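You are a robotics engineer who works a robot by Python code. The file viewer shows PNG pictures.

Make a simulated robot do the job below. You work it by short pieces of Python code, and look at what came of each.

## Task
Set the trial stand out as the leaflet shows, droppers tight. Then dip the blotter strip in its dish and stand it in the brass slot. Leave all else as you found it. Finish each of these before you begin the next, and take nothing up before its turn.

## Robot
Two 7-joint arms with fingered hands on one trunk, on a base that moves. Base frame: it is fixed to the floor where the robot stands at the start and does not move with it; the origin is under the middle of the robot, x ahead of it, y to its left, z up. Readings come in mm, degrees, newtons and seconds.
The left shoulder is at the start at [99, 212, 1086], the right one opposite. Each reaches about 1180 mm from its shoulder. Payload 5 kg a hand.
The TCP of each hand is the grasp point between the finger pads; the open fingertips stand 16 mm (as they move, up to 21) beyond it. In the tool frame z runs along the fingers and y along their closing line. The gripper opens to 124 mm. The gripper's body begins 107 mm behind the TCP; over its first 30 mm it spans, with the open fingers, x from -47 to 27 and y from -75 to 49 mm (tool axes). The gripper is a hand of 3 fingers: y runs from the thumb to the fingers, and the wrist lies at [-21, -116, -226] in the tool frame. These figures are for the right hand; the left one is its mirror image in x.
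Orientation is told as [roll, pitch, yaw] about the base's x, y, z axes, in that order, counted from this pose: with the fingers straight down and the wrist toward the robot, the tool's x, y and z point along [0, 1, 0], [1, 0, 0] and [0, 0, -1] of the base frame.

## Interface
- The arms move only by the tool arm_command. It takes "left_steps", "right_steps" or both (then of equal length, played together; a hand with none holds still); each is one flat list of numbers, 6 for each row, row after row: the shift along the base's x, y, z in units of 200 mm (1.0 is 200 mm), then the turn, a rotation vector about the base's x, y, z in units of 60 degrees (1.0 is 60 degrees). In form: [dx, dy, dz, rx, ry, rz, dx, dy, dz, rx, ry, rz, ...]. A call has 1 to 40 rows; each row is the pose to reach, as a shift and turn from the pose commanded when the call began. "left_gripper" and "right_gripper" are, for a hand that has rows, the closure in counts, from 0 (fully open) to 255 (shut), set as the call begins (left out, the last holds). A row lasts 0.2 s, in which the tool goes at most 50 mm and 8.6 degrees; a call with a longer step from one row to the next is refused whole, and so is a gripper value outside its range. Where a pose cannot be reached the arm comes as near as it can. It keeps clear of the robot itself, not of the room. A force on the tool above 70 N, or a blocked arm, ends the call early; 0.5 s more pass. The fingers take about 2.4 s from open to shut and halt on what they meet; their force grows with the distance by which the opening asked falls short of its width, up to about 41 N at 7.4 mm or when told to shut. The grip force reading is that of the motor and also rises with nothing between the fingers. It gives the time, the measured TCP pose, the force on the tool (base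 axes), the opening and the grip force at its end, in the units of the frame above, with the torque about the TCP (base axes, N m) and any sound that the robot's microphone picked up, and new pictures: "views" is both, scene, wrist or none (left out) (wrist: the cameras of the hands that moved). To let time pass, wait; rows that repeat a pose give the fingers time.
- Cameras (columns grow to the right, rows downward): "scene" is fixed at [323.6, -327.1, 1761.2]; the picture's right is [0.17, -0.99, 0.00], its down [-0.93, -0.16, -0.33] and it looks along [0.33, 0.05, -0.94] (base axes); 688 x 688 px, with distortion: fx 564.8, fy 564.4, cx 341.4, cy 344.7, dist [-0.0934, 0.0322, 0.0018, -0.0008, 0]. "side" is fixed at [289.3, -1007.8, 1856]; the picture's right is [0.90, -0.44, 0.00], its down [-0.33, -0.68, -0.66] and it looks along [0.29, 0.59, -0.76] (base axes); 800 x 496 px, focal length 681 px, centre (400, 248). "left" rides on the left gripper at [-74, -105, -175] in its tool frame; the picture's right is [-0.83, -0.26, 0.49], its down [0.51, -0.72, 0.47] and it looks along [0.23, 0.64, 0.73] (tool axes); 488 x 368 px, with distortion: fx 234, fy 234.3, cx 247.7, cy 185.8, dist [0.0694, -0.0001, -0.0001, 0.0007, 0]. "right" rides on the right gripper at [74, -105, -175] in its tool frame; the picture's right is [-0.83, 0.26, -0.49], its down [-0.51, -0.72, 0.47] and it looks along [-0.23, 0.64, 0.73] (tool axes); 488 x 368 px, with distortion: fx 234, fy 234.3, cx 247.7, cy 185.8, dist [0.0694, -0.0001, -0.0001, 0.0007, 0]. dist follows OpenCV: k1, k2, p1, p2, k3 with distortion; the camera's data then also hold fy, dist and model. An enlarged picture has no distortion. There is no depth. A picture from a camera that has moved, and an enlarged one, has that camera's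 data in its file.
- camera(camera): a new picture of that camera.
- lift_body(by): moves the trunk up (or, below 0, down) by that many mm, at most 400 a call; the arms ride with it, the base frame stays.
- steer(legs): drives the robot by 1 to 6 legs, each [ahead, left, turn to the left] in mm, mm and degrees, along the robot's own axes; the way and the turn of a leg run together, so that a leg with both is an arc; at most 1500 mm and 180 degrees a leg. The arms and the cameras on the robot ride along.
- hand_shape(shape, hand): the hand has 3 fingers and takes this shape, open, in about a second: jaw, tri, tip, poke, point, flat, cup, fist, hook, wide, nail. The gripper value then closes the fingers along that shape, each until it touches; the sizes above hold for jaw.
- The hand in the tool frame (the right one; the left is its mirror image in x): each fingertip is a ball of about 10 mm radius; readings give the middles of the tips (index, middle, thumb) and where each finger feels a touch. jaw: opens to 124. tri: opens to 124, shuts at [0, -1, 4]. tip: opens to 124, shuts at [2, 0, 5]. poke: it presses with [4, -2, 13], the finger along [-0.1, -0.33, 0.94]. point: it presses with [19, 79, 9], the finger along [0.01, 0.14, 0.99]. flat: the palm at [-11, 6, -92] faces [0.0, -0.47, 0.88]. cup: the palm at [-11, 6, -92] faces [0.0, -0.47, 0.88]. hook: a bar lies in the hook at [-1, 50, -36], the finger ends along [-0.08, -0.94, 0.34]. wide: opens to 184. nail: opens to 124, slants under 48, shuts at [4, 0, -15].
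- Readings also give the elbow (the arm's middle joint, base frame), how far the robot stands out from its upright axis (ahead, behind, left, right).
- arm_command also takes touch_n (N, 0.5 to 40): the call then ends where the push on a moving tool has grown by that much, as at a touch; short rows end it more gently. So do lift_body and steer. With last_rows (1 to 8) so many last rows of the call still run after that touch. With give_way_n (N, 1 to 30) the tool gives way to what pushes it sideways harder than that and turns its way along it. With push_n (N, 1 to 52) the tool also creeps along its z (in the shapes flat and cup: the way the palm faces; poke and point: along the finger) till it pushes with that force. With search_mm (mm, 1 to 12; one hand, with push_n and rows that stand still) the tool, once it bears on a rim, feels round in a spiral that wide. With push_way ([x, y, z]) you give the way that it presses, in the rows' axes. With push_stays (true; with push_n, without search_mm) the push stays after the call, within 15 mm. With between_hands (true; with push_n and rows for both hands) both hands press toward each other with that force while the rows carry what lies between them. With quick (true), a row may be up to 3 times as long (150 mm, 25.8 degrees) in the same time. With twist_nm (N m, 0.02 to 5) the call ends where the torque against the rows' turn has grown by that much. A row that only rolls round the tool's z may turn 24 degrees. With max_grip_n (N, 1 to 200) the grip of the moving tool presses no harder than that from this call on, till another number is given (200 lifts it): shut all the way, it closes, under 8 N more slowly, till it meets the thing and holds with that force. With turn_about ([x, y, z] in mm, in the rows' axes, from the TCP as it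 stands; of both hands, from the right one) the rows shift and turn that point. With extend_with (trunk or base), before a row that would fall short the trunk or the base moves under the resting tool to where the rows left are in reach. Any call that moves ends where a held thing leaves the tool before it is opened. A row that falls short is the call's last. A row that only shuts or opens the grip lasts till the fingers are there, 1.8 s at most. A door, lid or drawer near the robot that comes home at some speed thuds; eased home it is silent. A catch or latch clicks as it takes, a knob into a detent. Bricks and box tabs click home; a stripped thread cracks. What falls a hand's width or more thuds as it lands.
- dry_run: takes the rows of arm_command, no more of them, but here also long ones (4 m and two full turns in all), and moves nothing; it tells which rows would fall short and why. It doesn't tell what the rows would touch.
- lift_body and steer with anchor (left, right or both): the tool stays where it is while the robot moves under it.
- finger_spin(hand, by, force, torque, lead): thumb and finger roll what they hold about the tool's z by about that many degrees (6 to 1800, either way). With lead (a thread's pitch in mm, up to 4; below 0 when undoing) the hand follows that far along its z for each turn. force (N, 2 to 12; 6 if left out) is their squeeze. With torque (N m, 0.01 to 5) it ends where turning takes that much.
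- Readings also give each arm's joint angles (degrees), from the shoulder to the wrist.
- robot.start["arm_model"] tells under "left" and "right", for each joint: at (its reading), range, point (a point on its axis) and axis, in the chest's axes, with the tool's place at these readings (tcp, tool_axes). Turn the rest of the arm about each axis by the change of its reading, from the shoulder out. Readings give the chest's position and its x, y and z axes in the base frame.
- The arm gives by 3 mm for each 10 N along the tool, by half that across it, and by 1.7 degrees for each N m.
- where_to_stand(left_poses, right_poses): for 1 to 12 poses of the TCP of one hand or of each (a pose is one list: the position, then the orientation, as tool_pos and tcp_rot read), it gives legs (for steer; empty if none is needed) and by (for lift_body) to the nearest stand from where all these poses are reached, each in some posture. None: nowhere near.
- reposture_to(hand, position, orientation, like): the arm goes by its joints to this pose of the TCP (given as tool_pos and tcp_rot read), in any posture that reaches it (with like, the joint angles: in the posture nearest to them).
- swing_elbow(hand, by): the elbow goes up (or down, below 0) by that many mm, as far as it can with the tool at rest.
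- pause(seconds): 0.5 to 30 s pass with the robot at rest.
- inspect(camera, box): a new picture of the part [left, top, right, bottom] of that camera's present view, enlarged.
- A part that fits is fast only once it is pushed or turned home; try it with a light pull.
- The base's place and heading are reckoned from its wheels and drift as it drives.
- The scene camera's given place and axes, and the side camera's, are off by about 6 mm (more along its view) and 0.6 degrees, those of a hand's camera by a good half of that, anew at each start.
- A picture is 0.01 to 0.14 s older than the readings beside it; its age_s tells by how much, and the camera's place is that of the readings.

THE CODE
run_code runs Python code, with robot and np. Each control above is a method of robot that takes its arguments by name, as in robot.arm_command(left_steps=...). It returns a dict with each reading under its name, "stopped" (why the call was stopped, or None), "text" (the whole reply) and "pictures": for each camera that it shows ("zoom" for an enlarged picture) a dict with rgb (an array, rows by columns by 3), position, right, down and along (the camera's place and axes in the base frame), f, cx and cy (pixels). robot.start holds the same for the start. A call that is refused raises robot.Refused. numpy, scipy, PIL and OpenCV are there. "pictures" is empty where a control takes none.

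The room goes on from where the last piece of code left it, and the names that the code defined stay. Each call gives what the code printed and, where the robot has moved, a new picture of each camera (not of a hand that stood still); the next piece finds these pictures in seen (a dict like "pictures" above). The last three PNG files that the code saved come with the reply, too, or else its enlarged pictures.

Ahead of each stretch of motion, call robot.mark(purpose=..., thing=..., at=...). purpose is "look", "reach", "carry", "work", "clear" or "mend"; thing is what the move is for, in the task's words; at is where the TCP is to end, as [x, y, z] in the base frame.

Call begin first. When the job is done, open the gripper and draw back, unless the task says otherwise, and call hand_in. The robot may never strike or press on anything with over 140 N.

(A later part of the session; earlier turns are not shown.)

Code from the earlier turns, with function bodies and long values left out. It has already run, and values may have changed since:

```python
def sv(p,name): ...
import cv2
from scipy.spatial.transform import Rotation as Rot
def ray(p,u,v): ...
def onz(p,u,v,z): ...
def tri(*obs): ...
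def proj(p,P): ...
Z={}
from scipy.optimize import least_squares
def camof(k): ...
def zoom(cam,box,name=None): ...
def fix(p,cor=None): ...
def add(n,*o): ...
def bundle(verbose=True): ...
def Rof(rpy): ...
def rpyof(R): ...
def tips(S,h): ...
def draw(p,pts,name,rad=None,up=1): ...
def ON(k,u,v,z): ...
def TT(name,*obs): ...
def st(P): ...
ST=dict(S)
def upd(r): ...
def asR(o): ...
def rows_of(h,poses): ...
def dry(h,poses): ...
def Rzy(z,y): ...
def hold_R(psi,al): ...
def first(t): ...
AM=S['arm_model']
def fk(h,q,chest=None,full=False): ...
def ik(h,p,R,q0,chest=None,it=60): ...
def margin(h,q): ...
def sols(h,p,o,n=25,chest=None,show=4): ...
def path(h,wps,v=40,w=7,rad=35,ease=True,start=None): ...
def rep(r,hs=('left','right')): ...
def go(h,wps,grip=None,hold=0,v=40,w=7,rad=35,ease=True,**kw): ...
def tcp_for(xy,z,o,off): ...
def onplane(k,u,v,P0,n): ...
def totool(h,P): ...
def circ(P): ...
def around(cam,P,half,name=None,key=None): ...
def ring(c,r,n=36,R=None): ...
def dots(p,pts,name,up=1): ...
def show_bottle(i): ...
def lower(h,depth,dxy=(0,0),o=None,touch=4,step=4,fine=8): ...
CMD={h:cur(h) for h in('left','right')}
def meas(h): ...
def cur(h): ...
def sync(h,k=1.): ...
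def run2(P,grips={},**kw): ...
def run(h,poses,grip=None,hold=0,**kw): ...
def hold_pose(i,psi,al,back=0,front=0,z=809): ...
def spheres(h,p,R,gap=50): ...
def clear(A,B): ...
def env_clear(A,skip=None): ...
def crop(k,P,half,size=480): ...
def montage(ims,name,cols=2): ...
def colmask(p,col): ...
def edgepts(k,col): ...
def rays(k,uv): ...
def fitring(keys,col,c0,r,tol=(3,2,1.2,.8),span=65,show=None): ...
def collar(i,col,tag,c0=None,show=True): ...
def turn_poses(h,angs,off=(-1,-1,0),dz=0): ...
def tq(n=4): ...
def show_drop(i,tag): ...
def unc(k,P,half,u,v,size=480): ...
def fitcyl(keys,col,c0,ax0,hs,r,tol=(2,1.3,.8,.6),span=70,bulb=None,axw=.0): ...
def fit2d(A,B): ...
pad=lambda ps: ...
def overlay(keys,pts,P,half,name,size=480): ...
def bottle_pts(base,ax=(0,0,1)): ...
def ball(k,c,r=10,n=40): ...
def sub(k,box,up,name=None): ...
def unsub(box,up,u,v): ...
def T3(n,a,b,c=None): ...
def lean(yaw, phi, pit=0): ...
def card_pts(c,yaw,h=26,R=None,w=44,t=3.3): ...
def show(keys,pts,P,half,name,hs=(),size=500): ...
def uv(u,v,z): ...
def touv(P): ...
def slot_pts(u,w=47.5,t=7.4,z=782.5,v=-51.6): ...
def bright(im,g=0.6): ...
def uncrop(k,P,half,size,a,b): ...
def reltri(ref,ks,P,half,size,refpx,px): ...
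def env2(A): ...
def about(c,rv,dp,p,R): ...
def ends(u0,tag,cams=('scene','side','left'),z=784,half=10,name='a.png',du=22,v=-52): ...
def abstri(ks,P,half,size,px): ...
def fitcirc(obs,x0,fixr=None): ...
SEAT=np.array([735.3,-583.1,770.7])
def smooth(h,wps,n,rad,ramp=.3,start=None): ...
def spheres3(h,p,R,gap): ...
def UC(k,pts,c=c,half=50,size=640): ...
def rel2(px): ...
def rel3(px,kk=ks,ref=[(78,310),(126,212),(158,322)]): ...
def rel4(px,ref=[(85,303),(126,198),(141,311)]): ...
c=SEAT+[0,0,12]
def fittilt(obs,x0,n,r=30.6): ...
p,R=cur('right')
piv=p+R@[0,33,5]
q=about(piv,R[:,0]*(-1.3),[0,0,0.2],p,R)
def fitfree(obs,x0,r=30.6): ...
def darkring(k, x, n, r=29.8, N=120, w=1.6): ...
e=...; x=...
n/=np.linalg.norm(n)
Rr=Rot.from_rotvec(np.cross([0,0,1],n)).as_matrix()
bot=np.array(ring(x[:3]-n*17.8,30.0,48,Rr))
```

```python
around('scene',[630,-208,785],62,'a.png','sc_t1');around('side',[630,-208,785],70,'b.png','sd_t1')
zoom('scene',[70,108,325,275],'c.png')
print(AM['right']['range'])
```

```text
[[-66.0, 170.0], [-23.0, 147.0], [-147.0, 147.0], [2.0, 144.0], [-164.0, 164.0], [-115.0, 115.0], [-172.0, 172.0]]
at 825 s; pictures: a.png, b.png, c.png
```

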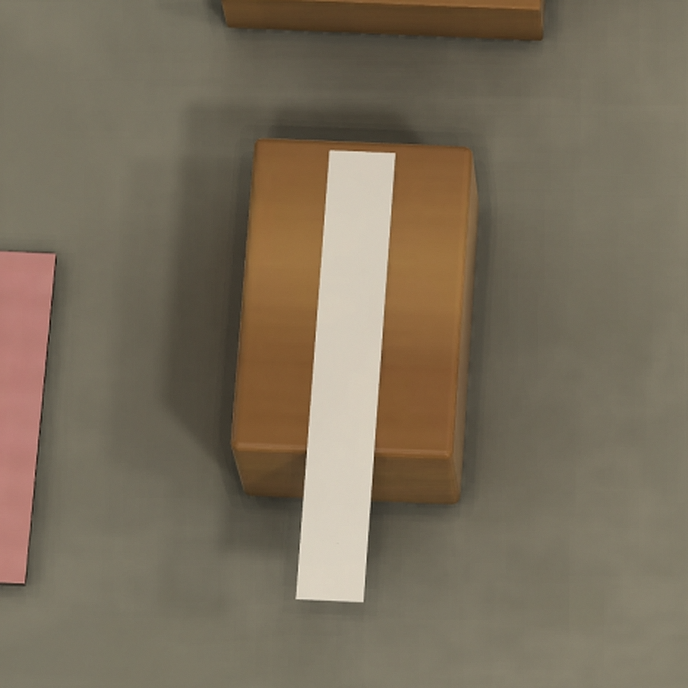

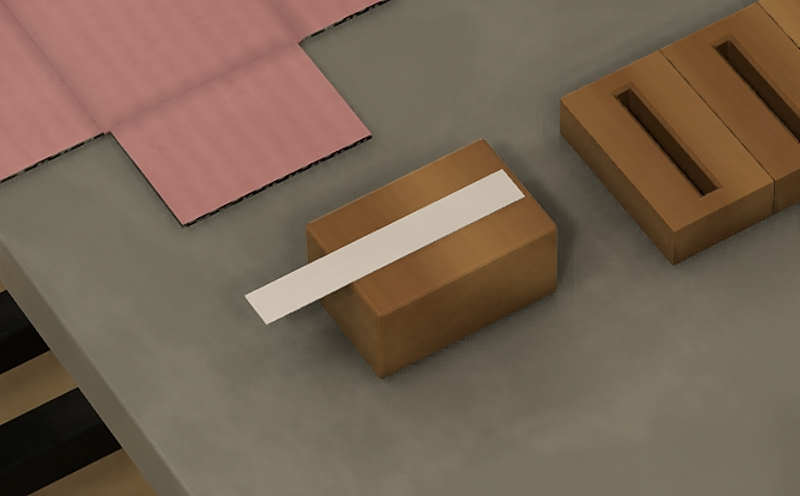

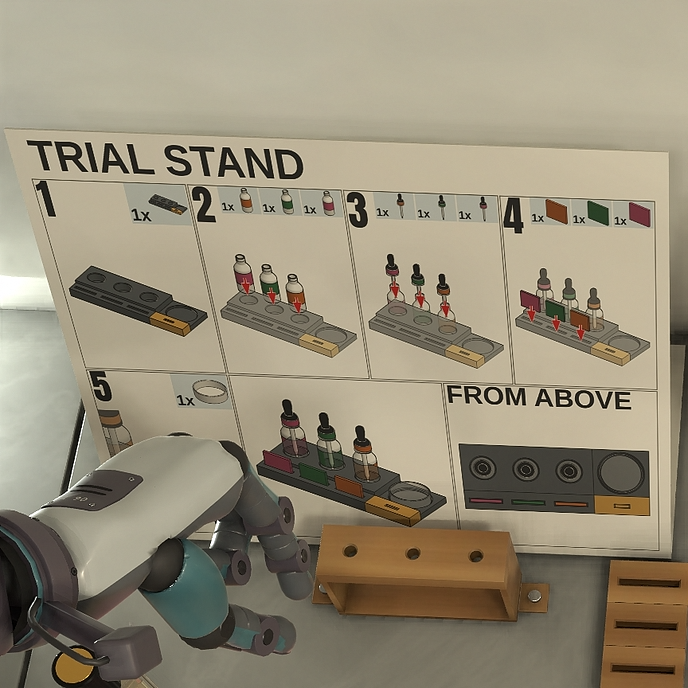

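```python
sp=np.array([TT(n,('sc_t1',*a),('sd_t1',*b)) for n,a,b in [('NL',(296,599),(245,296)),('NR',(364,602),(267,324)),('FR',(396,153),(525,196)),('FL',(330,150),(503,169))]])
bk=np.array([TT(n,('sc_t1',*a),('sd_t1',*b)) for n,a,b in [('bNL',(231,445),(307,226)),('bNR',(452,456),(380,317)),('bFR',(473,149),(558,228))]])
SN=(sp[0]+sp[1])/2;SF=(sp[2]+sp[3])/2;sd=(SF-SN)/np.linalg.norm(SF-SN);print(SN,SF,np.linalg.norm(SF-SN),np.degrees(np.arctan2(sd[1],sd[0])),'overhang',((bk[0]+bk[1])/2-SN)@sd)
def gripR(az,th):
    a,t=np.radians([az,th]);z=np.array([np.cos(a)*np.cos(t),np.sin(a)*np.cos(t),-np.sin(t)]);y=np.array([np.cos(a)*np.sin(t),np.sin(a)*np.sin(t),np.cos(t)]);return np.c_[np.cross(y,z),y,z]
def tabclear(A):
    xe=np.interp(-A[:,1],[142,396,660],[533,564,600]);dx=np.maximum(0,xe-A[:,0]);dz=A[:,2]-761.5
    return (np.where(dz>0,np.hypot(dx,dz),dx)-A[:,3]).min()
for beta in (0,15,25,35,45):
    for th in (15,20,25):
        o=gripR(7+beta,th);pin=SN+sd*12;tcp=pin-o@[1.5,0,4.3]
        print(beta,th,'table',round(tabclear(spheres('right',tcp,o,12)),1),round(tabclear(spheres('right',tcp,o,1)),1))
    s_=sols('right',tcp,o,show=3)
```

```text
NL [ 581.  -208.5  791. ] [0.2 0.2]
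NR [ 582.4 -220.6  791.5] [0.2 0.2]
FR [ 666.8 -210.2  791.9] [0.1 0.1]
FL [ 665.6 -198.2  791.3] [0.1 0.1]
bNL [ 607.7 -191.1  788.6] [0. 0.]
bNR [ 612.2 -230.9  790.1] [0.2 0.2]
bFR [ 670.5 -223.8  790.5] [0.1 0.1]
[ 581.7 -214.6  791.2] [ 666.2 -204.2  791.6] 85.11113939769362 6.9920615518583755 overhang 28.448572610888846
0 15 table -5.4 -1.8
0 20 table -1.4 2.9
0 25 table 2.1 6.9
   [-59. 119.  35. 137. -63. -94. 123.] m 7 elbow [ 341. -622. 1049.]
   [  9.  14.   2. 137.  -3.  -8.  17.] m 7 elbow [ -82. -328.  667.]
   [  9.  17.   0. 137. -25.  -9.  40.] m 7 elbow [ -80. -353.  674.]
15 15 table -5.6 -2.8
15 20 table -1.4 2.5
15 25 table 2.1 6.9
   [ 12.  10.  13. 134. -93.  26. 116.] m 10 elbow [ -58. -300.  652.]
   [  9.  33.   2. 134. -58.   1.  89.] m 10 elbow [ -52. -472.  722.]
   [  9.  33.   2. 134. -45.   1.  76.] m 10 elbow [ -51. -473.  723.]
25 15 table -7.0 -3.5
25 20 table -1.6 1.7
25 25 table 2.1 6.9
   [  16.   67.  -18.  130. -105.  -27.  153.] m 14 elbow [  63. -647.  899.]
   [ 40.  78. -47. 130. -96. -40. 148.] m 14 elbow [ 129. -674.  973.]
   [ 10.  40.   3. 130. -27.  10.  66.] m 14 elbow [ -27. -520.  751.]
35 15 table -7.1 -4.1
35 20 table -1.8 1.6
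35 25 table 2.1 6.8
   [ 15.  31.  10. 125. -57.  31.  98.] m 19 elbow [ -14. -462.  703.]
   [ 13.  45.   2. 125. -27.  20.  72.] m 19 elbow [   1. -551.  771.]
   [ 13.  54.  -4. 125.   6.  18.  41.] m 19 elbow [  23. -599.  824.]
45 15 table -8.7 -6.1
45 20 table -2.3 0.3
45 25 table 2.1 6.7
   [ 19.  35.   8. 120. -49.  40.  95.] m 24 elbow [  20. -493.  716.]
   [-37. 110.  21. 120.  70.  60.  -5.] m 24 elbow [ 275. -656. 1120.]
   [-35. 112.  17. 120.  72.  62.  -6.] m 24 elbow [ 287. -651. 1130.]
at 825 s; pictures: none, as the robot has not moved
```

```python
sd=np.array([np.cos(np.radians(7)),np.sin(np.radians(7)),0]);sl=np.array([-sd[1],sd[0],0]);SN[2]=791.3
nt=np.array([0.11,0.99,0.05]);nt/=np.linalg.norm(nt)
def gripR2(beta,th):
    R0=gripR(7,th);n=R0[:,1]
    a=np.cross(nt,[0,1,0]);Q=Rot.from_rotvec(a/np.linalg.norm(a)*np.arcsin(np.linalg.norm(a))).as_matrix()
    return Rot.from_rotvec(n*np.radians(beta)).as_matrix()@R0@Q
for beta in (20,28):
    for th in (22,25,28):
        o=gripR2(beta,th);tcp=SN+sd*12-o@[1.5,0,4.3]
        print(beta,th,'table',round(tabclear(spheres('right',tcp,o,10)),1),round(tabclear(spheres('right',tcp,o,1)),1),rpyof(o),'zdir',o[:,2].round(2))
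oS=gripR2(26,25);tS=SN+sd*12-oS@[1.5,0,4.3]
p,R=cur('right')
Pa=path('right',[(p+[0,0,62],None),([615,-610,885],gripR(28,72))],v=34,w=7,rad=[35,5])
appr=-sd*26+[0,0,6]
wb=[([535,-440,880],gripR(32,45)),(tS+appr+[-30,-25,25],oS),(tS+appr,None)]
Pb=path('right',wb,v=34,w=6,rad=[70,25,5],start=Pa[-1])
print([env2(spheres3('right',*q,68))[0].min() for q in Pa]);print([env2(spheres('right',*q,max(10,124-9*i)))[0].min() for i,q in enumerate(Pb)]);print([round(tabclear(spheres('right',*q,max(10,124-9*i)))) for i,q in enumerate(Pb)])
print(len(Pa),len(Pb),dry('right',Pa+Pb+[(tS,oS)])['text'])
```

```text
20 22 table -1.8 0.9 [ 37.  -67.5 -11.4] zdir [ 0.8  0.4 -0.3]
20 25 table 0.6 4.0 [ 34.8 -64.6  -9.4] zdir [ 0.8  0.4 -0.3]
20 28 table 2.7 6.3 [ 33.1 -61.7  -7.8] zdir [ 0.8  0.4 -0.4]
28 22 table -2.9 -0.6 [ 44.4 -66.6 -10.7] zdir [ 0.8  0.6 -0.3]
28 25 table -0.2 2.3 [ 42.3 -63.7  -8.8] zdir [ 0.8  0.6 -0.3]
28 28 table 2.1 5.3 [ 40.6 -60.8  -7.4] zdir [ 0.7  0.6 -0.4]
[np.float64(40.9), np.float64(40.7), np.float64(36.0), np.float64(29.0), np.float64(38.6), np.float64(59.1), np.float64(76.5), np.float64(85.1)]
[np.float64(62.0), np.float64(63.1), np.float64(75.7), np.float64(89.3), np.float64(101.5), np.float64(109.9), np.float64(114.3), np.float64(120.4), np.float64(127.2), np.float64(139.2), np.float64(155.5), np.float64(172.3), np.float64(175.7), np.float64(170.7), np.float64(168.7)]
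[95, 93, 91, 91, 91, 88, 83, 75, 66, 56, 48, 40, 27, 15, 8]
8 15 every row is in reach
right fingertips at the last pose, as now bent (base frame): [[608.0, -207.0, 832.0], [619.0, -228.0, 825.0], [575.0, -212.0, 750.0]]
at 829 s; pictures: scene, side
```

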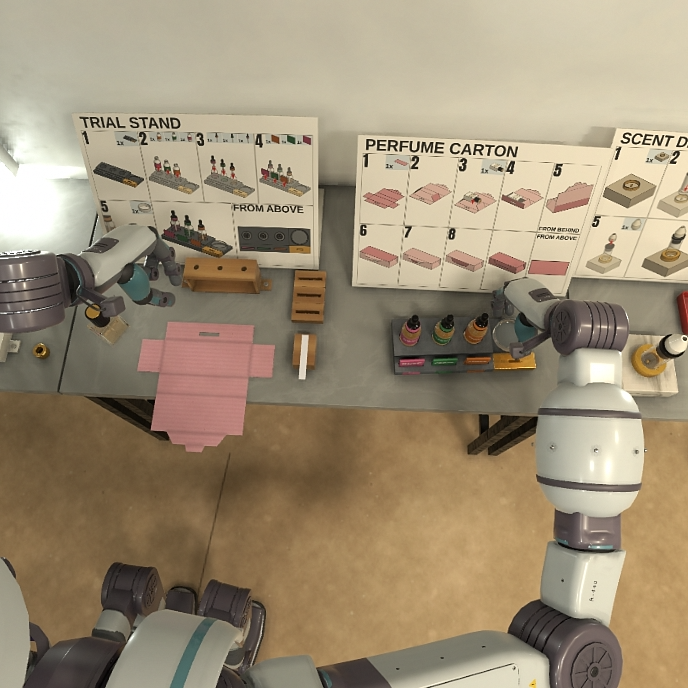

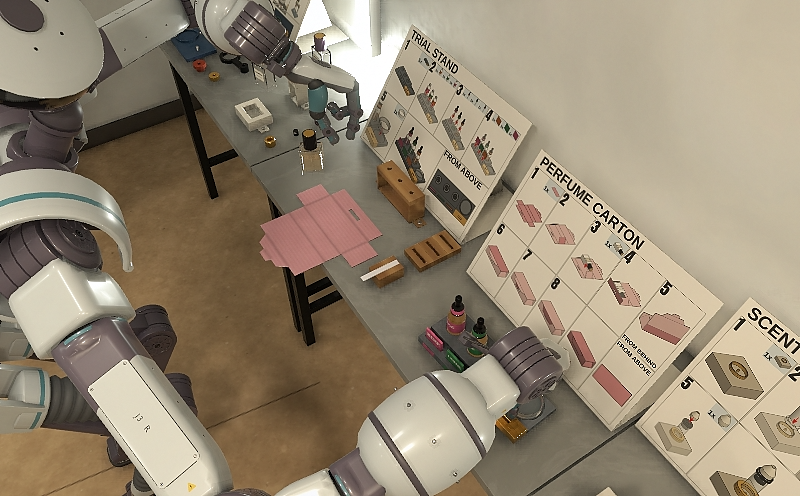

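```python
robot.mark(purpose='clear',thing='dish',at=[615.,-610.,885.])
r=run('right',Pa)
c=SEAT+[0,0,12]
for cam,k in [('right','r_d13'),('scene','sc_d13'),('side','sd_d13')]: around(cam,c,60,None,k)
montage([bright(crop(k,c,44,640),.7) for k in ['sc_d13','sd_d13','r_d13']],'a.png',3)
```

```text
t 831.8 stopped: None
right [614.8, -610.2, 882.8] [0.1, -18.2, 28.2] F [0.2, -0.3, 0.5] T [0.0, 0.0, -0.01] gap 67.6 gf 0.0 
   tips [[11.9, 42.9, 5.4], [-12.4, 42.3, 5.6], [-0.4, -44.7, 3.3]] q [74.2, 106.7, -55.6, 103.9, 150.1, -30.0, -63.6]
  > right joints allow a turn about the tool's z of: [70.0, -150.0]
   est right [ 614.9 -610.1  884.3]
at 833 s; pictures: scene, right, side, a.png
```

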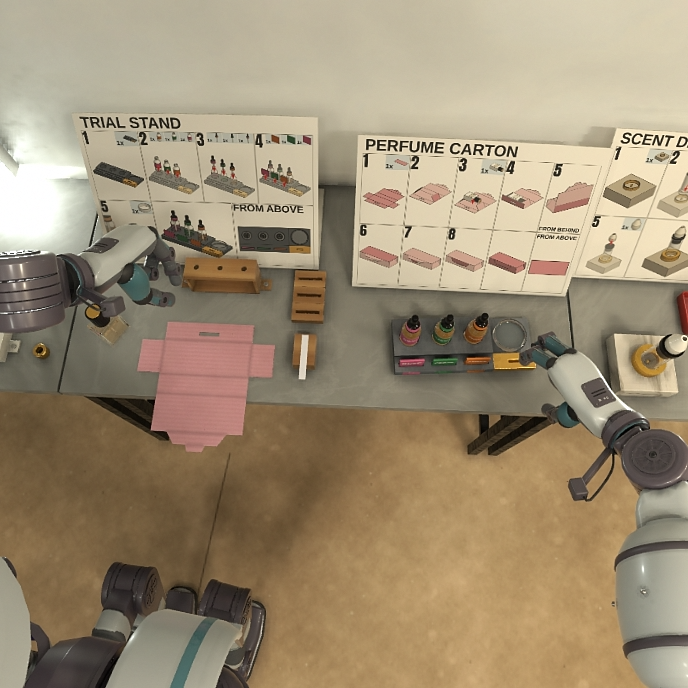

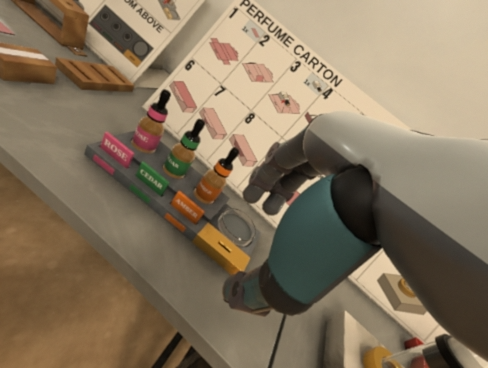

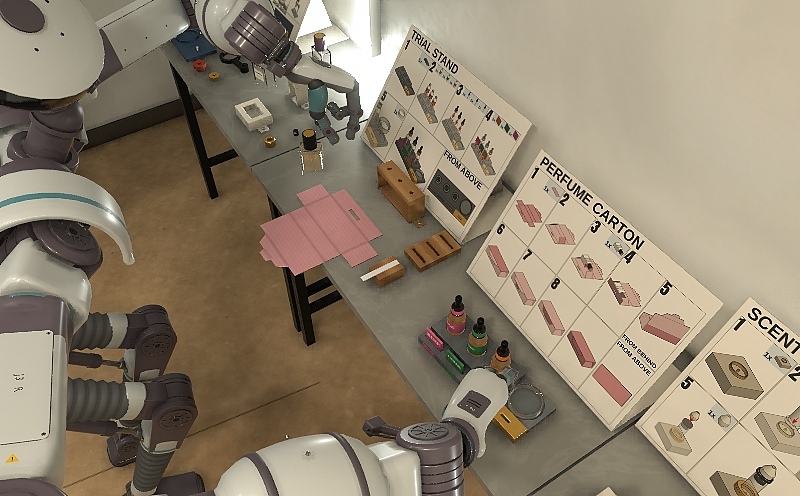

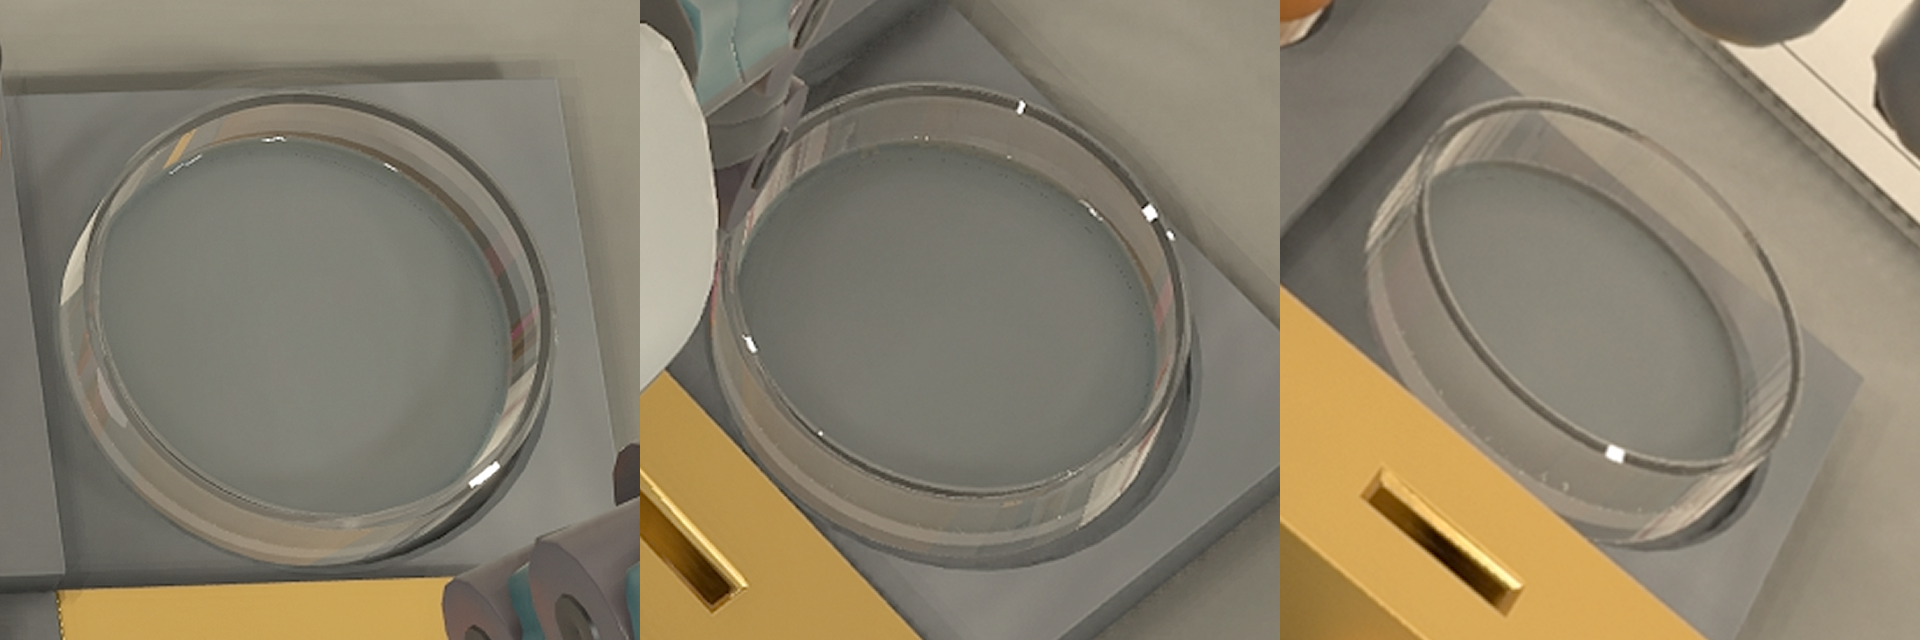

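```python
x,e=fitfree([UC('sc_d13',[(85,272),(300,89),(556,330),(350,524),(148,143),(483,165)],c,44),UC('sd_d13',[(82,260),(290,81),(550,305),(340,500),(470,160),(150,405)],c,44)],[735,-582,790]);print(x.round(3),e,touv(x[:3]),np.degrees(x[3:]))
x2,e=fitcirc([UC('sc_d13',[(85,272),(300,89),(556,330),(350,524)],c,44),UC('sd_d13',[(82,260),(290,81),(550,305),(340,500)],c,44)],[735,-582,790,30.6]);print(x2,e)
x3,e=fitcirc([UC('sc_d13',[(290,141),(101,300),(511,350),(200,163),(430,195)],c,44),UC('sd_d13',[(290,142),(98,295),(517,330),(170,185),(450,208)],c,44)],[735,-582,779,28]);print('liquid',x3,e)
show(['sc_d13','sd_d13','r_d13'],ring(x2[:3],30.6,48),c,44,'c.png',size=640)
```

```text
[ 734.8 -581.4  789.4    0.    -0. ] [ 0.2  0.3 -0.   0.3  0.1  0.3  0.3  0.2  0.1  0.4 -0.6 -0.6  0.  -0. ] [130.8   0.1 789.4] [ 2.5 -0.1]
[ 734.7 -581.3  789.2   30.6] 0.21
liquid [ 734.5 -582.1  779.6   27.2] 0.67
at 833 s; pictures: c.png
```

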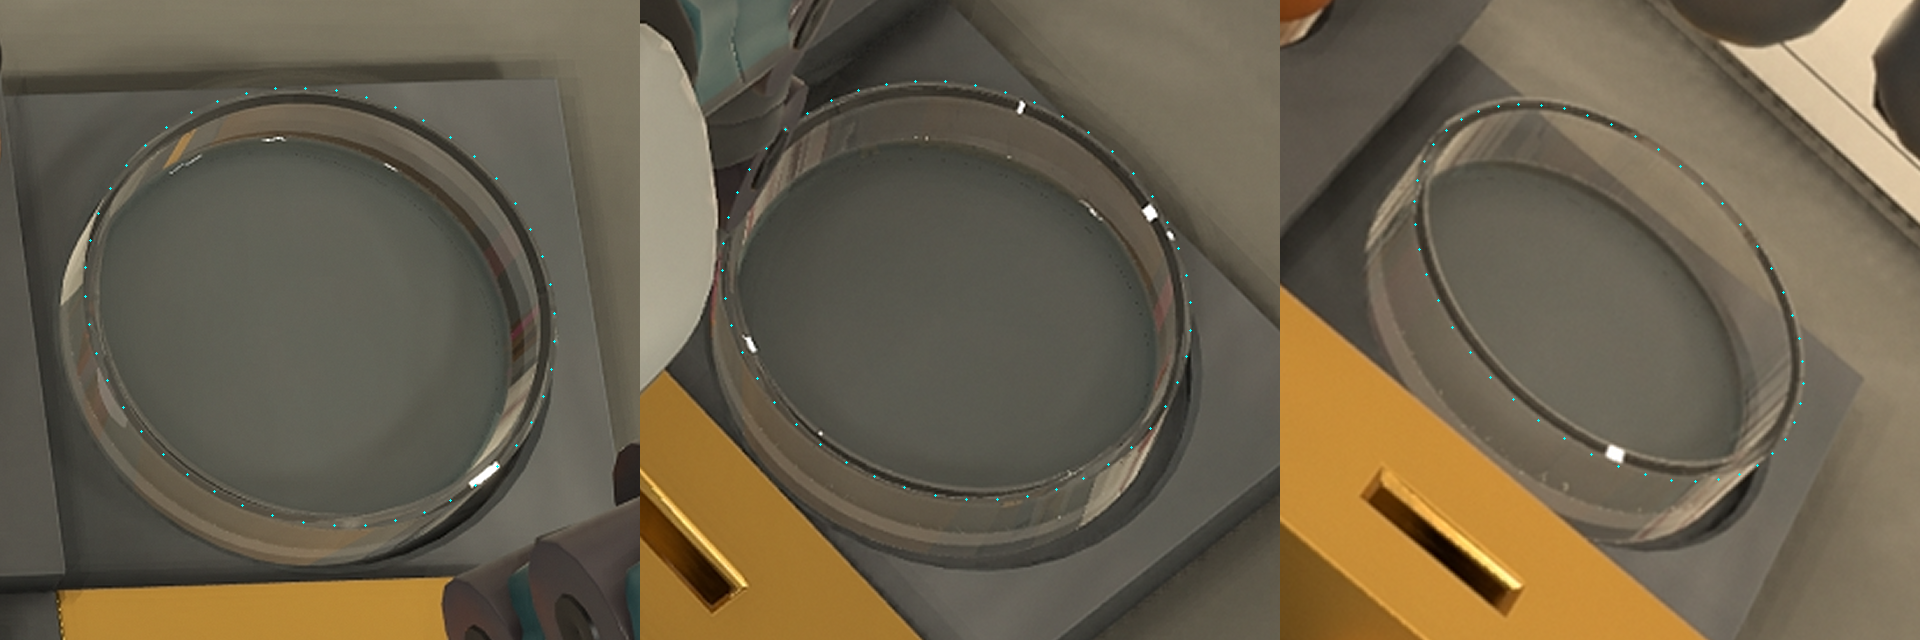

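```python
oS=gripR2(22,29);tS=SN+sd*12-oS@[1.5,0,4.3]
appr=-sd*27+[0,0,5]
wb=[([535,-440,880],gripR(32,48)),(tS+appr+[-26,-22,26],oS),(tS+appr,None)]
Pb=path('right',wb,v=32,w=6,rad=[70,25,5])
print([round(tabclear(spheres('right',*q,max(10,124-9*i)))) for i,q in enumerate(Pb)])
d=dry('right',Pb+[(tS,oS)])['text'];print(len(Pb),d)
if 'every' in first(d):
    robot.mark(purpose='reach',thing='blotter strip',at=[float(x) for x in tS])
    r=upd(robot.hand_shape(shape='tip',hand='right'))
    r=run('right',Pb,grip=231)
    c=SN+[-6,0,0];ks=['sc_t2','sd_t2','r_t2','l_t2']
    for cam,k in zip(['scene','side','right','left'],ks):
        try: around(cam,c,55,None,k)
        except Exception as e: print(cam,e);ks=[a for a in ks if a!=k]
    def strip_pts(N,d,l,L=85): return [N+d*t+l*s for t in np.linspace(0,L,18) for s in (-6,6)]
    show(ks,strip_pts(SN,sd,sl),c,42,'c.png',['right'])
    print(tips(ST,'right'),ST['right_elbow'])
```

```text
[95, 93, 92, 92, 93, 92, 88, 82, 74, 65, 57, 49, 42, 30, 16, 10]
16 right hand would fall short: row 11, 12, 13, 14, 15, 16, 17 (row 11: joint 3, 5 at its end (1 is at the shoulder); short by 21.0 mm and 3.0 degrees; another posture of the arm reaches the last pose; with extend_with the robot looks for a place from which the rows are in reach)
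right fingertips at the last pose, as now bent (base frame): [[612.0, -207.0, 831.0], [621.0, -228.0, 825.0], [572.0, -213.0, 752.0]]
at 837 s; pictures: scene, side
```

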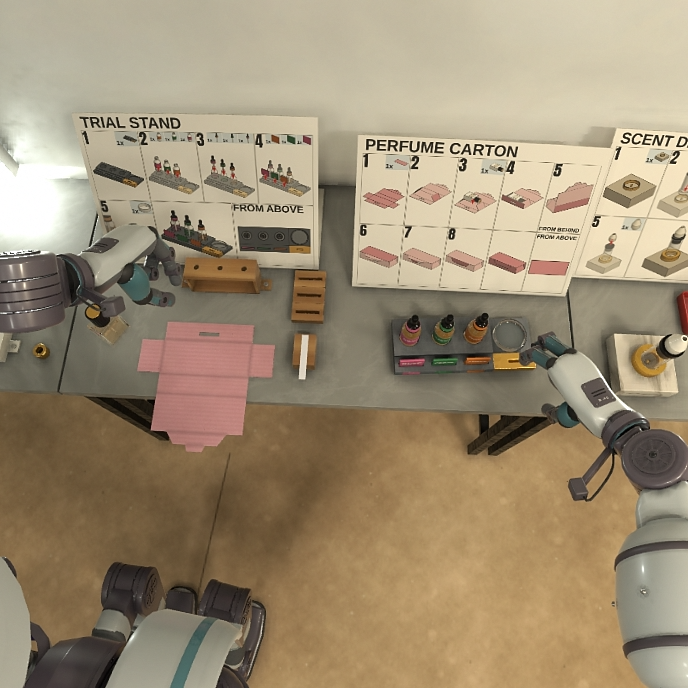

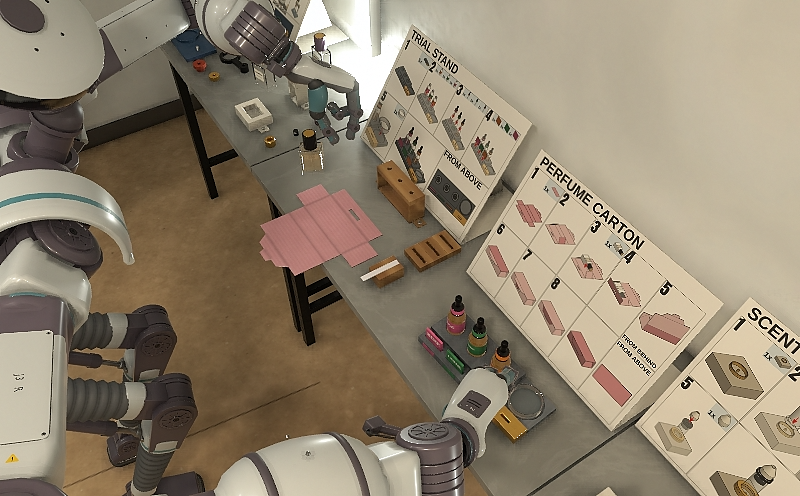

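```python
q0=np.array(ST['right_joint angles']);print(q0,ST['right_elbow'],ST['chest position'])
s_=sols('right',tS,oS,n=80,show=0)
for q in sorted(s_,key=lambda q:(q[5]>0,fk('right',q,None,True)[2][3][2])): print(np.round(q),fk('right',q,None,True)[2][3].round())
```

```text
[ 74.2 106.7 -55.6 103.9 150.1 -30.  -63.6] [47.6, -677.2, 1192.3] [80.6, -0.6, 1107.9]
[ 18.  -8.  24. 133.  82. -45. -51.] [ -13. -156.  633.]
[ 17.  -4.  21. 133.  83. -40. -50.] [ -28. -192.  634.]
[ 23. -17.  30. 133.  80. -55. -54.] [ 25. -87. 639.]
[ 23. -18.  30. 133.  79. -56. -54.] [ 28. -82. 639.]
[ 25. -20.  32. 133.  79. -59. -54.] [ 40. -66. 643.]
[ 25. -21.  33. 133.  79. -60. -55.] [ 44. -60. 644.]
[ 26. -21.  33. 133.  78. -60. -55.] [ 47. -57. 645.]
[ 26. -22.  34. 133.  78. -61. -55.] [ 49. -53. 646.]
[ 26. -22.  34. 133.  78. -61. -55.] [ 50. -53. 646.]
[ 26. -22.  34. 133.  78. -61. -55.] [ 52. -50. 647.]
[ 26. -22.  34. 133.  78. -61. -55.] [ 53. -49. 647.]
[ 26. -22.  34. 133.  78. -62. -55.] [ 54. -48. 648.]
[ 13.   9.  14. 133.  85. -25. -48.] [ -56. -293.  649.]
[  9.  32.   2. 133.  78.  -0. -31.] [ -53. -467.  718.]
[  9.  32.   2. 133.  76.  -0. -30.] [ -52. -468.  719.]
[  9.  32.   2. 133.  59.  -0. -12.] [ -52. -469.  719.]
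[  9.  32.   2. 133.  56.  -0.  -9.] [ -52. -469.  719.]
[  9.  32.   2. 133.  50.  -0.  -3.] [ -52. -469.  719.]
[  9.  32.   2. 133.  45.  -0.   1.] [ -52. -469.  719.]
[  9.  32.   2. 133.  22.  -0.  25.] [ -52. -469.  719.]
[  9.  32.   2. 133.   7.  -0.  40.] [ -52. -469.  719.]
[  9.  32.   2. 133.   5.  -0.  42.] [ -52. -469.  719.]
[  9.  32.   2. 133.   4.  -0.  43.] [ -52. -469.  719.]
[  9.  32.   2. 133. -14.  -0.  61.] [ -52. -469.  719.]
[  9.  32.   2. 133. -20.  -0.  67.] [ -52. -469.  719.]
[  9.  32.   2. 133. -28.  -0.  75.] [ -52. -469.  719.]
[  9.  32.   2. 133. -42.  -0.  89.] [ -52. -469.  719.]
[  9.  32.   2. 133. -27.  -0.  74.] [ -52. -469.  719.]
[  9.  32.   2. 133. -35.  -0.  82.] [ -52. -469.  719.]
[  9.  32.   2. 133. -22.  -0.  69.] [ -52. -469.  719.]
[  9.  32.   2. 133. -14.  -0.  61.] [ -52. -469.  719.]
[  9.  32.   2. 133. -61.  -0. 108.] [ -52. -469.  719.]
[  9.  32.   2. 133. -54.  -0. 100.] [ -52. -469.  719.]
[  9.  32.   2. 133. -57.  -0. 104.] [ -52. -469.  719.]
[ 14.  60. -17. 133. -85. -30. 142.] [  39. -623.  855.]
[ 16.  63. -20. 133. -84. -34. 143.] [  53. -634.  871.]
[  23.  -17.   30.  133. -100.   55.  126.] [ 26. -86. 639.]
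[  25.  -21.   33.  133. -102.   60.  125.] [ 45. -59. 645.]
[ 10.  23.   7. 133. -92.  10. 135.] [ -62. -404.  686.]
[  9.  32.   2. 133. -84.   0. 131.] [ -53. -467.  718.]
[   9.   32.    2.  133. -141.    0. -172.] [ -52. -469.  719.]
[   9.   32.    2.  133. -141.    0. -172.] [ -52. -469.  719.]
[   9.   32.    2.  133. -141.    0. -172.] [ -52. -469.  719.]
[   9.   32.    2.  133. -141.    0. -172.] [ -52. -469.  719.]
[   9.   32.    2.  133. -141.    0. -172.] [ -52. -469.  719.]
[   9.   32.    2.  133. -141.    0. -172.] [ -52. -469.  719.]
[   9.   32.    2.  133. -141.    0. -172.] [ -52. -469.  719.]
[   9.   32.    2.  133. -141.    0. -172.] [ -52. -469.  719.]
[   9.   32.    2.  133. -157.    0. -156.] [ -52. -469.  719.]
[   9.   32.    2.  133. -163.    0. -150.] [ -52. -469.  719.]
[   9.   32.    2.  133. -164.    0. -149.] [ -52. -469.  719.]
[   9.   32.    2.  133. -164.    0. -149.] [ -52. -469.  719.]
[   9.   32.    2.  133. -164.    0. -149.] [ -52. -469.  719.]
[   9.   32.    2.  133. -164.    0. -150.] [ -52. -469.  719.]
[   9.   32.    2.  133. -164.    0. -149.] [ -52. -469.  719.]
[   9.   32.    2.  133.  158.    0. -111.] [ -52. -469.  719.]
[  9.  32.   2. 133. 135.   0. -88.] [ -52. -469.  719.]
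[  9.  32.   2. 133. 106.   0. -59.] [ -52. -469.  720.]
[  9.  32.   2. 133.  76.   0. -29.] [ -52. -469.  720.]
[  9.  33.   2. 133.  96.   1. -49.] [ -51. -473.  722.]
[  9.  37.  -0. 133.  92.   6. -43.] [ -42. -503.  741.]
[ 10.  47.  -6. 133.  93.  16. -41.] [ -15. -560.  785.]
[ 10.  49.  -7. 133.  93.  17. -40.] [ -10. -568.  792.]
[ 15.  62. -19. 133.  96.  32. -38.] [  46. -629.  863.]
[ 58.  78. -70. 133. 100.  54. -33.] [ 159. -672.  975.]
[ 71.  78. -84. 133. 101.  57. -32.] [ 175. -673.  990.]
[  99.   77. -115.  133.  102.   63.  -31.] [ 213. -672. 1020.]
[-47. 114.  24. 133. 107.  79. -27.] [ 307. -643. 1089.]
[-37. 143.  -0. 133. 119. 109. -14.] [ 475. -497. 1175.]
at 837 s; pictures: none, as the robot has not moved
```

```python
pre=tS+appr+[-38,-28,30]
qL=ik('right',pre,oS,[20,66,-26,135,97,38,-38]);print(pre,rpyof(oS),qL.round())
def jpath(qa,qb,n=14,gap=124):
    for t in np.linspace(0,1,n):
        P_,R_,pts,_=fk('right',qa+(qb-qa)*t,None,True);A=spheres('right',P_,R_,gap)
        print(P_.round(),'tab',round(tabclear(A)),'bot',env2(A)[0].min(),'elbow',pts[3].round(),'wrist',pts[5].round())
jpath(q0,qL)
```

```text
[ 526.  -247.7  827.6] [ 34.4 -60.5  -7.2] [  1.  86. -18. 140.  95.  56. -29.]
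[ 615. -610.  883.] tab 94 bot 66.1 elbow [  45. -679. 1194.] wrist [ 466. -714. 1062.]
[ 628. -585.  852.] tab 60 bot 29.5 elbow [  63. -682. 1189.] wrist [ 477. -682. 1032.]
[ 637. -558.  823.] tab 28 bot -1.7 elbow [  79. -684. 1182.] wrist [ 482. -650. 1003.]
[ 642. -528.  797.] tab -1 bot -3.1 elbow [  93. -686. 1172.] wrist [ 483. -618.  973.]
[ 645. -495.  775.] tab -10 bot -11.1 elbow [ 105. -688. 1161.] wrist [ 478. -586.  945.]
[ 643. -462.  758.] tab -11 bot -2.0 elbow [ 115. -689. 1148.] wrist [ 469. -556.  918.]
[ 638. -427.  747.] tab -12 bot -11.4 elbow [ 122. -690. 1134.] wrist [ 456. -527.  894.]
[ 630. -393.  741.] tab -11 bot 5.3 elbow [ 126. -691. 1120.] wrist [ 440. -499.  872.]
[ 619. -360.  741.] tab -10 bot 37.8 elbow [ 128. -691. 1105.] wrist [ 421. -472.  854.]
[ 605. -329.  747.] tab -10 bot 68.6 elbow [ 127. -691. 1090.] wrist [ 399. -447.  838.]
[ 588. -301.  759.] tab -1 bot 97.1 elbow [ 124. -691. 1075.] wrist [ 376. -424.  827.]
[ 569. -278.  777.] tab 11 bot 124.8 elbow [ 118. -690. 1061.] wrist [ 351. -403.  819.]
[ 548. -260.  800.] tab 25 bot 151.2 elbow [ 109. -690. 1049.] wrist [ 326. -383.  814.]
[ 526. -248.  828.] tab 41 bot 176.6 elbow [  98. -688. 1038.] wrist [ 301. -365.  812.]
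at 837 s; pictures: none, as the robot has not moved
```

```python
def jeval(qa,qb,n=13,gap=124):
    t_=1e9;b_=1e9;zs=[];L=0;last=None
    for t in np.linspace(0,1,n):
        P_,R_=fk('right',qa+(qb-qa)*t);A=spheres('right',P_,R_,gap);t_=min(t_,tabclear(A));b_=min(b_,env2(A)[0].min());zs.append(P_[2])
        if last is not None: L+=np.linalg.norm(P_-last)
        last=P_
    return round(t_),round(b_),round(min(zs[0],zs[-1])-min(zs)),round(L)
res=[]
for pos in ([500,-440,900],[500,-440,950],[520,-360,930],[520,-360,980],[530,-290,950],[480,-520,900],[480,-520,940]):
  for az,th in ((32,29),(32,40),(45,29),(20,29)):
    o=gripR(az,th)
    for seed in ([20,66,-26,130,97,38,-38],[60,85,-70,125,105,50,-40],[80,95,-85,120,120,40,-50]):
        q=ik('right',np.array(pos,float),o,seed)
        if q is None or q[5]<15 or margin('right',q)<6: continue
        res.append((jeval(q0,q),pos,az,th,q.round().tolist()))
for a in sorted(res,key=lambda a:a[0][2])[:22]: print(a)
```

```text
((72, 63, 17, 357), [520, -360, 980], 45, 29, [63.0, 116.0, -63.0, 132.0, 59.0, 51.0, 22.0])
((73, 62, 17, 351), [520, -360, 980], 45, 29, [80.0, 113.0, -74.0, 132.0, 52.0, 44.0, 28.0])
((88, 66, 18, 284), [500, -440, 950], 32, 40, [79.0, 123.0, -77.0, 132.0, 57.0, 38.0, 25.0])
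((80, 66, 18, 411), [520, -360, 980], 45, 29, [27.0, 132.0, -46.0, 132.0, 74.0, 76.0, 10.0])
((86, 66, 20, 323), [480, -520, 940], 32, 40, [74.0, 124.0, -79.0, 123.0, 51.0, 49.0, 32.0])
((69, 66, 21, 362), [500, -440, 950], 45, 29, [76.0, 115.0, -78.0, 123.0, 46.0, 57.0, 32.0])
((70, 66, 21, 400), [480, -520, 940], 45, 29, [74.0, 116.0, -80.0, 113.0, 43.0, 67.0, 37.0])
((85, 66, 23, 296), [500, -440, 950], 32, 40, [62.0, 126.0, -68.0, 132.0, 67.0, 47.0, 18.0])
((63, 28, 24, 403), [530, -290, 950], 45, 29, [24.0, 124.0, -37.0, 137.0, 79.0, 66.0, 0.0])
((65, 66, 25, 368), [500, -440, 950], 45, 29, [59.0, 118.0, -68.0, 123.0, 53.0, 63.0, 26.0])
((64, 66, 26, 404), [480, -520, 940], 45, 29, [58.0, 118.0, -71.0, 113.0, 50.0, 73.0, 31.0])
((73, 66, 27, 337), [480, -520, 940], 32, 29, [78.0, 120.0, -86.0, 121.0, 55.0, 59.0, 26.0])
((82, 66, 27, 334), [480, -520, 940], 32, 40, [58.0, 127.0, -72.0, 123.0, 60.0, 58.0, 25.0])
((72, 66, 28, 301), [500, -440, 950], 32, 29, [81.0, 119.0, -84.0, 131.0, 62.0, 50.0, 17.0])
((85, 66, 30, 370), [500, -440, 950], 32, 40, [26.0, 139.0, -56.0, 132.0, 82.0, 75.0, 9.0])
((69, 66, 31, 421), [500, -440, 950], 45, 29, [23.0, 130.0, -52.0, 123.0, 69.0, 85.0, 14.0])
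((59, 50, 32, 396), [520, -360, 930], 45, 29, [21.0, 126.0, -43.0, 130.0, 73.0, 75.0, 6.0])
((55, 66, 32, 391), [480, -520, 900], 45, 29, [74.0, 113.0, -83.0, 111.0, 43.0, 68.0, 34.0])
((67, 66, 33, 314), [500, -440, 950], 32, 29, [61.0, 121.0, -72.0, 131.0, 69.0, 59.0, 11.0])
((75, 66, 33, 311), [480, -520, 900], 32, 40, [74.0, 121.0, -82.0, 122.0, 51.0, 50.0, 28.0])
((79, 66, 33, 289), [480, -520, 940], 20, 29, [81.0, 123.0, -90.0, 128.0, 69.0, 53.0, 11.0])
((47, 12, 34, 389), [530, -290, 950], 45, 29, [64.0, 108.0, -62.0, 137.0, 65.0, 42.0, 10.0])
at 837 s; pictures: none, as the robot has not moved
```

```python
pm=np.array([510,-405,940.]);om=gripR(36,34)
qm=ik('right',pm,om,[63,116,-65,132,62,50,18]);print(qm.round(),jeval(q0,qm),rpyof(om))
if jeval(q0,qm)[0]>40 and jeval(q0,qm)[1]>30:
    robot.mark(purpose='reach',thing='blotter strip',at=[float(x) for x in tS])
    r=upd(robot.hand_shape(shape='tip',hand='right'))
    r=upd(robot.reposture_to(hand='right',position=[float(x) for x in pm],orientation=[float(x) for x in rpyof(om)],like=[float(x) for x in qm]));rep(r,('right',))
    CMD['right']=(pm,om);sync('right',.3)
    wb=[(tS+appr+[-22,-40,40],oS),(tS+appr,None)]
    Pb=path('right',wb,v=20,w=5,rad=[30,5])
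    print([round(tabclear(spheres('right',*q,max(10,124-9*i)))) for i,q in enumerate(Pb)])
    d=dry('right',Pb+[(tS,oS)])['text'];print(len(Pb),d,ST['right_elbow'])
```

```text
[ 63. 119. -69. 132.  65.  50.  14.] (67, 66, 30, 308) [  0. -56.  36.]
t 841.2 stopped: None
right [511.7, -403.7, 941.3] [-0.3, -56.2, 36.1] F [0.6, 0.0, -1.3] T [0.01, 0.0, -0.02] gap 117.5 gf 0.1 
   tips [[0.4, 71.3, 3.2], [-13.1, -4.0, -56.8], [-0.9, -71.6, 1.1]] q [63.3, 119.0, -69.3, 132.2, 65.1, 49.7, 14.1]
[131, 123, 112, 101, 90, 79, 69, 59, 48, 37, 27, 17, 12, 10]
14 every row is in reach
right fingertips at the last pose, as now bent (base frame): [[627.0, -220.0, 853.0], [549.0, -255.0, 808.0], [557.0, -211.0, 729.0]] [12.0, -649.2, 1281.8]
at 841 s; pictures: scene, right, side
```

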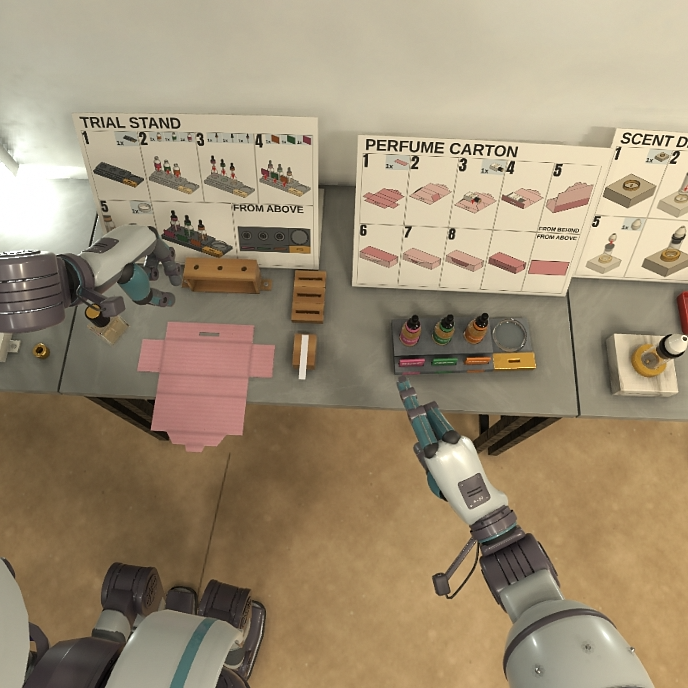

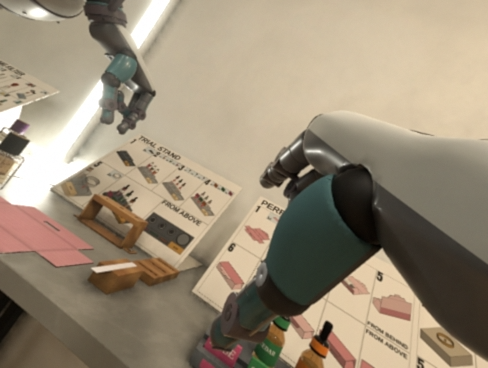

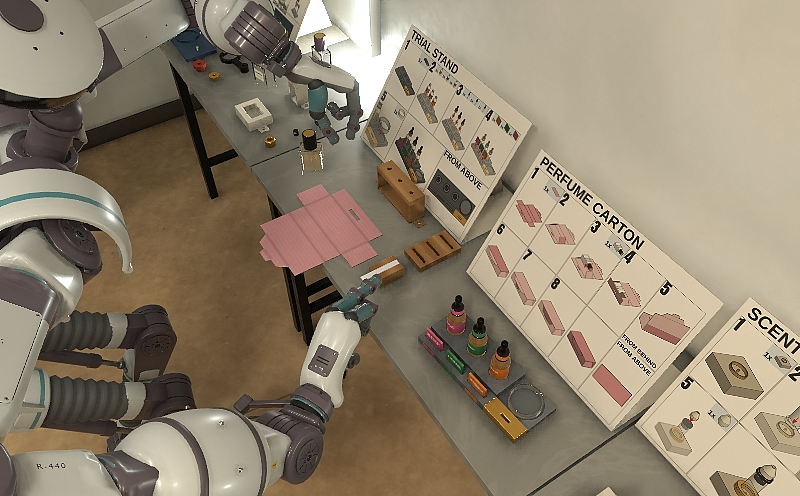

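```python
r=run('right',Pb,grip=229)
c=SN+[-6,0,0];ks=['sc_t2','sd_t2','r_t2','l_t2']
for cam,k in zip(['scene','side','right','left'],list(ks)):
    try: around(cam,c,55,None,k)
    except Exception as e: print(cam,e);ks=[a for a in ks if a!=k]
def strip_pts(N,d,l,L=85): return [N+d*t+l*s for t in np.linspace(0,L,18) for s in (-6,6)]
show(ks,strip_pts(SN,sd,sl),c,42,'c.png',['right'])
T=tips(ST,'right');print(T,(T-SN)@np.c_[sd,sl,[0,0,1]],ST['right_elbow'])
```

```text
t 848.7 stopped: None
right [562.1, -218.1, 797.4] [34.3, -60.4, -7.1] F [0.1, 0.6, -0.1] T [-0.03, 0.02, 0.01] gap 14.2 gf 0.1 
   tips [[3.1, 16.0, 4.3], [-13.3, -4.1, -57.0], [0.0, -16.8, 3.6]] q [61.5, 80.3, -77.7, 135.6, 98.6, 57.6, -32.9]
  > right joints allow a turn about the tool's z of: [40.0, -180.0]
   est right [ 563.5 -219.2  797.6]
[[ 572.1 -214.3  810.4]
 [ 520.6 -256.4  813.4]
 [ 556.7 -215.4  781.3]] [[ -9.5   1.4  19.1]
 [-65.8 -34.   22.1]
 [-24.9   2.2 -10. ]] [153.0, -678.0, 999.0]
at 850 s; pictures: scene, right, side, c.png
```

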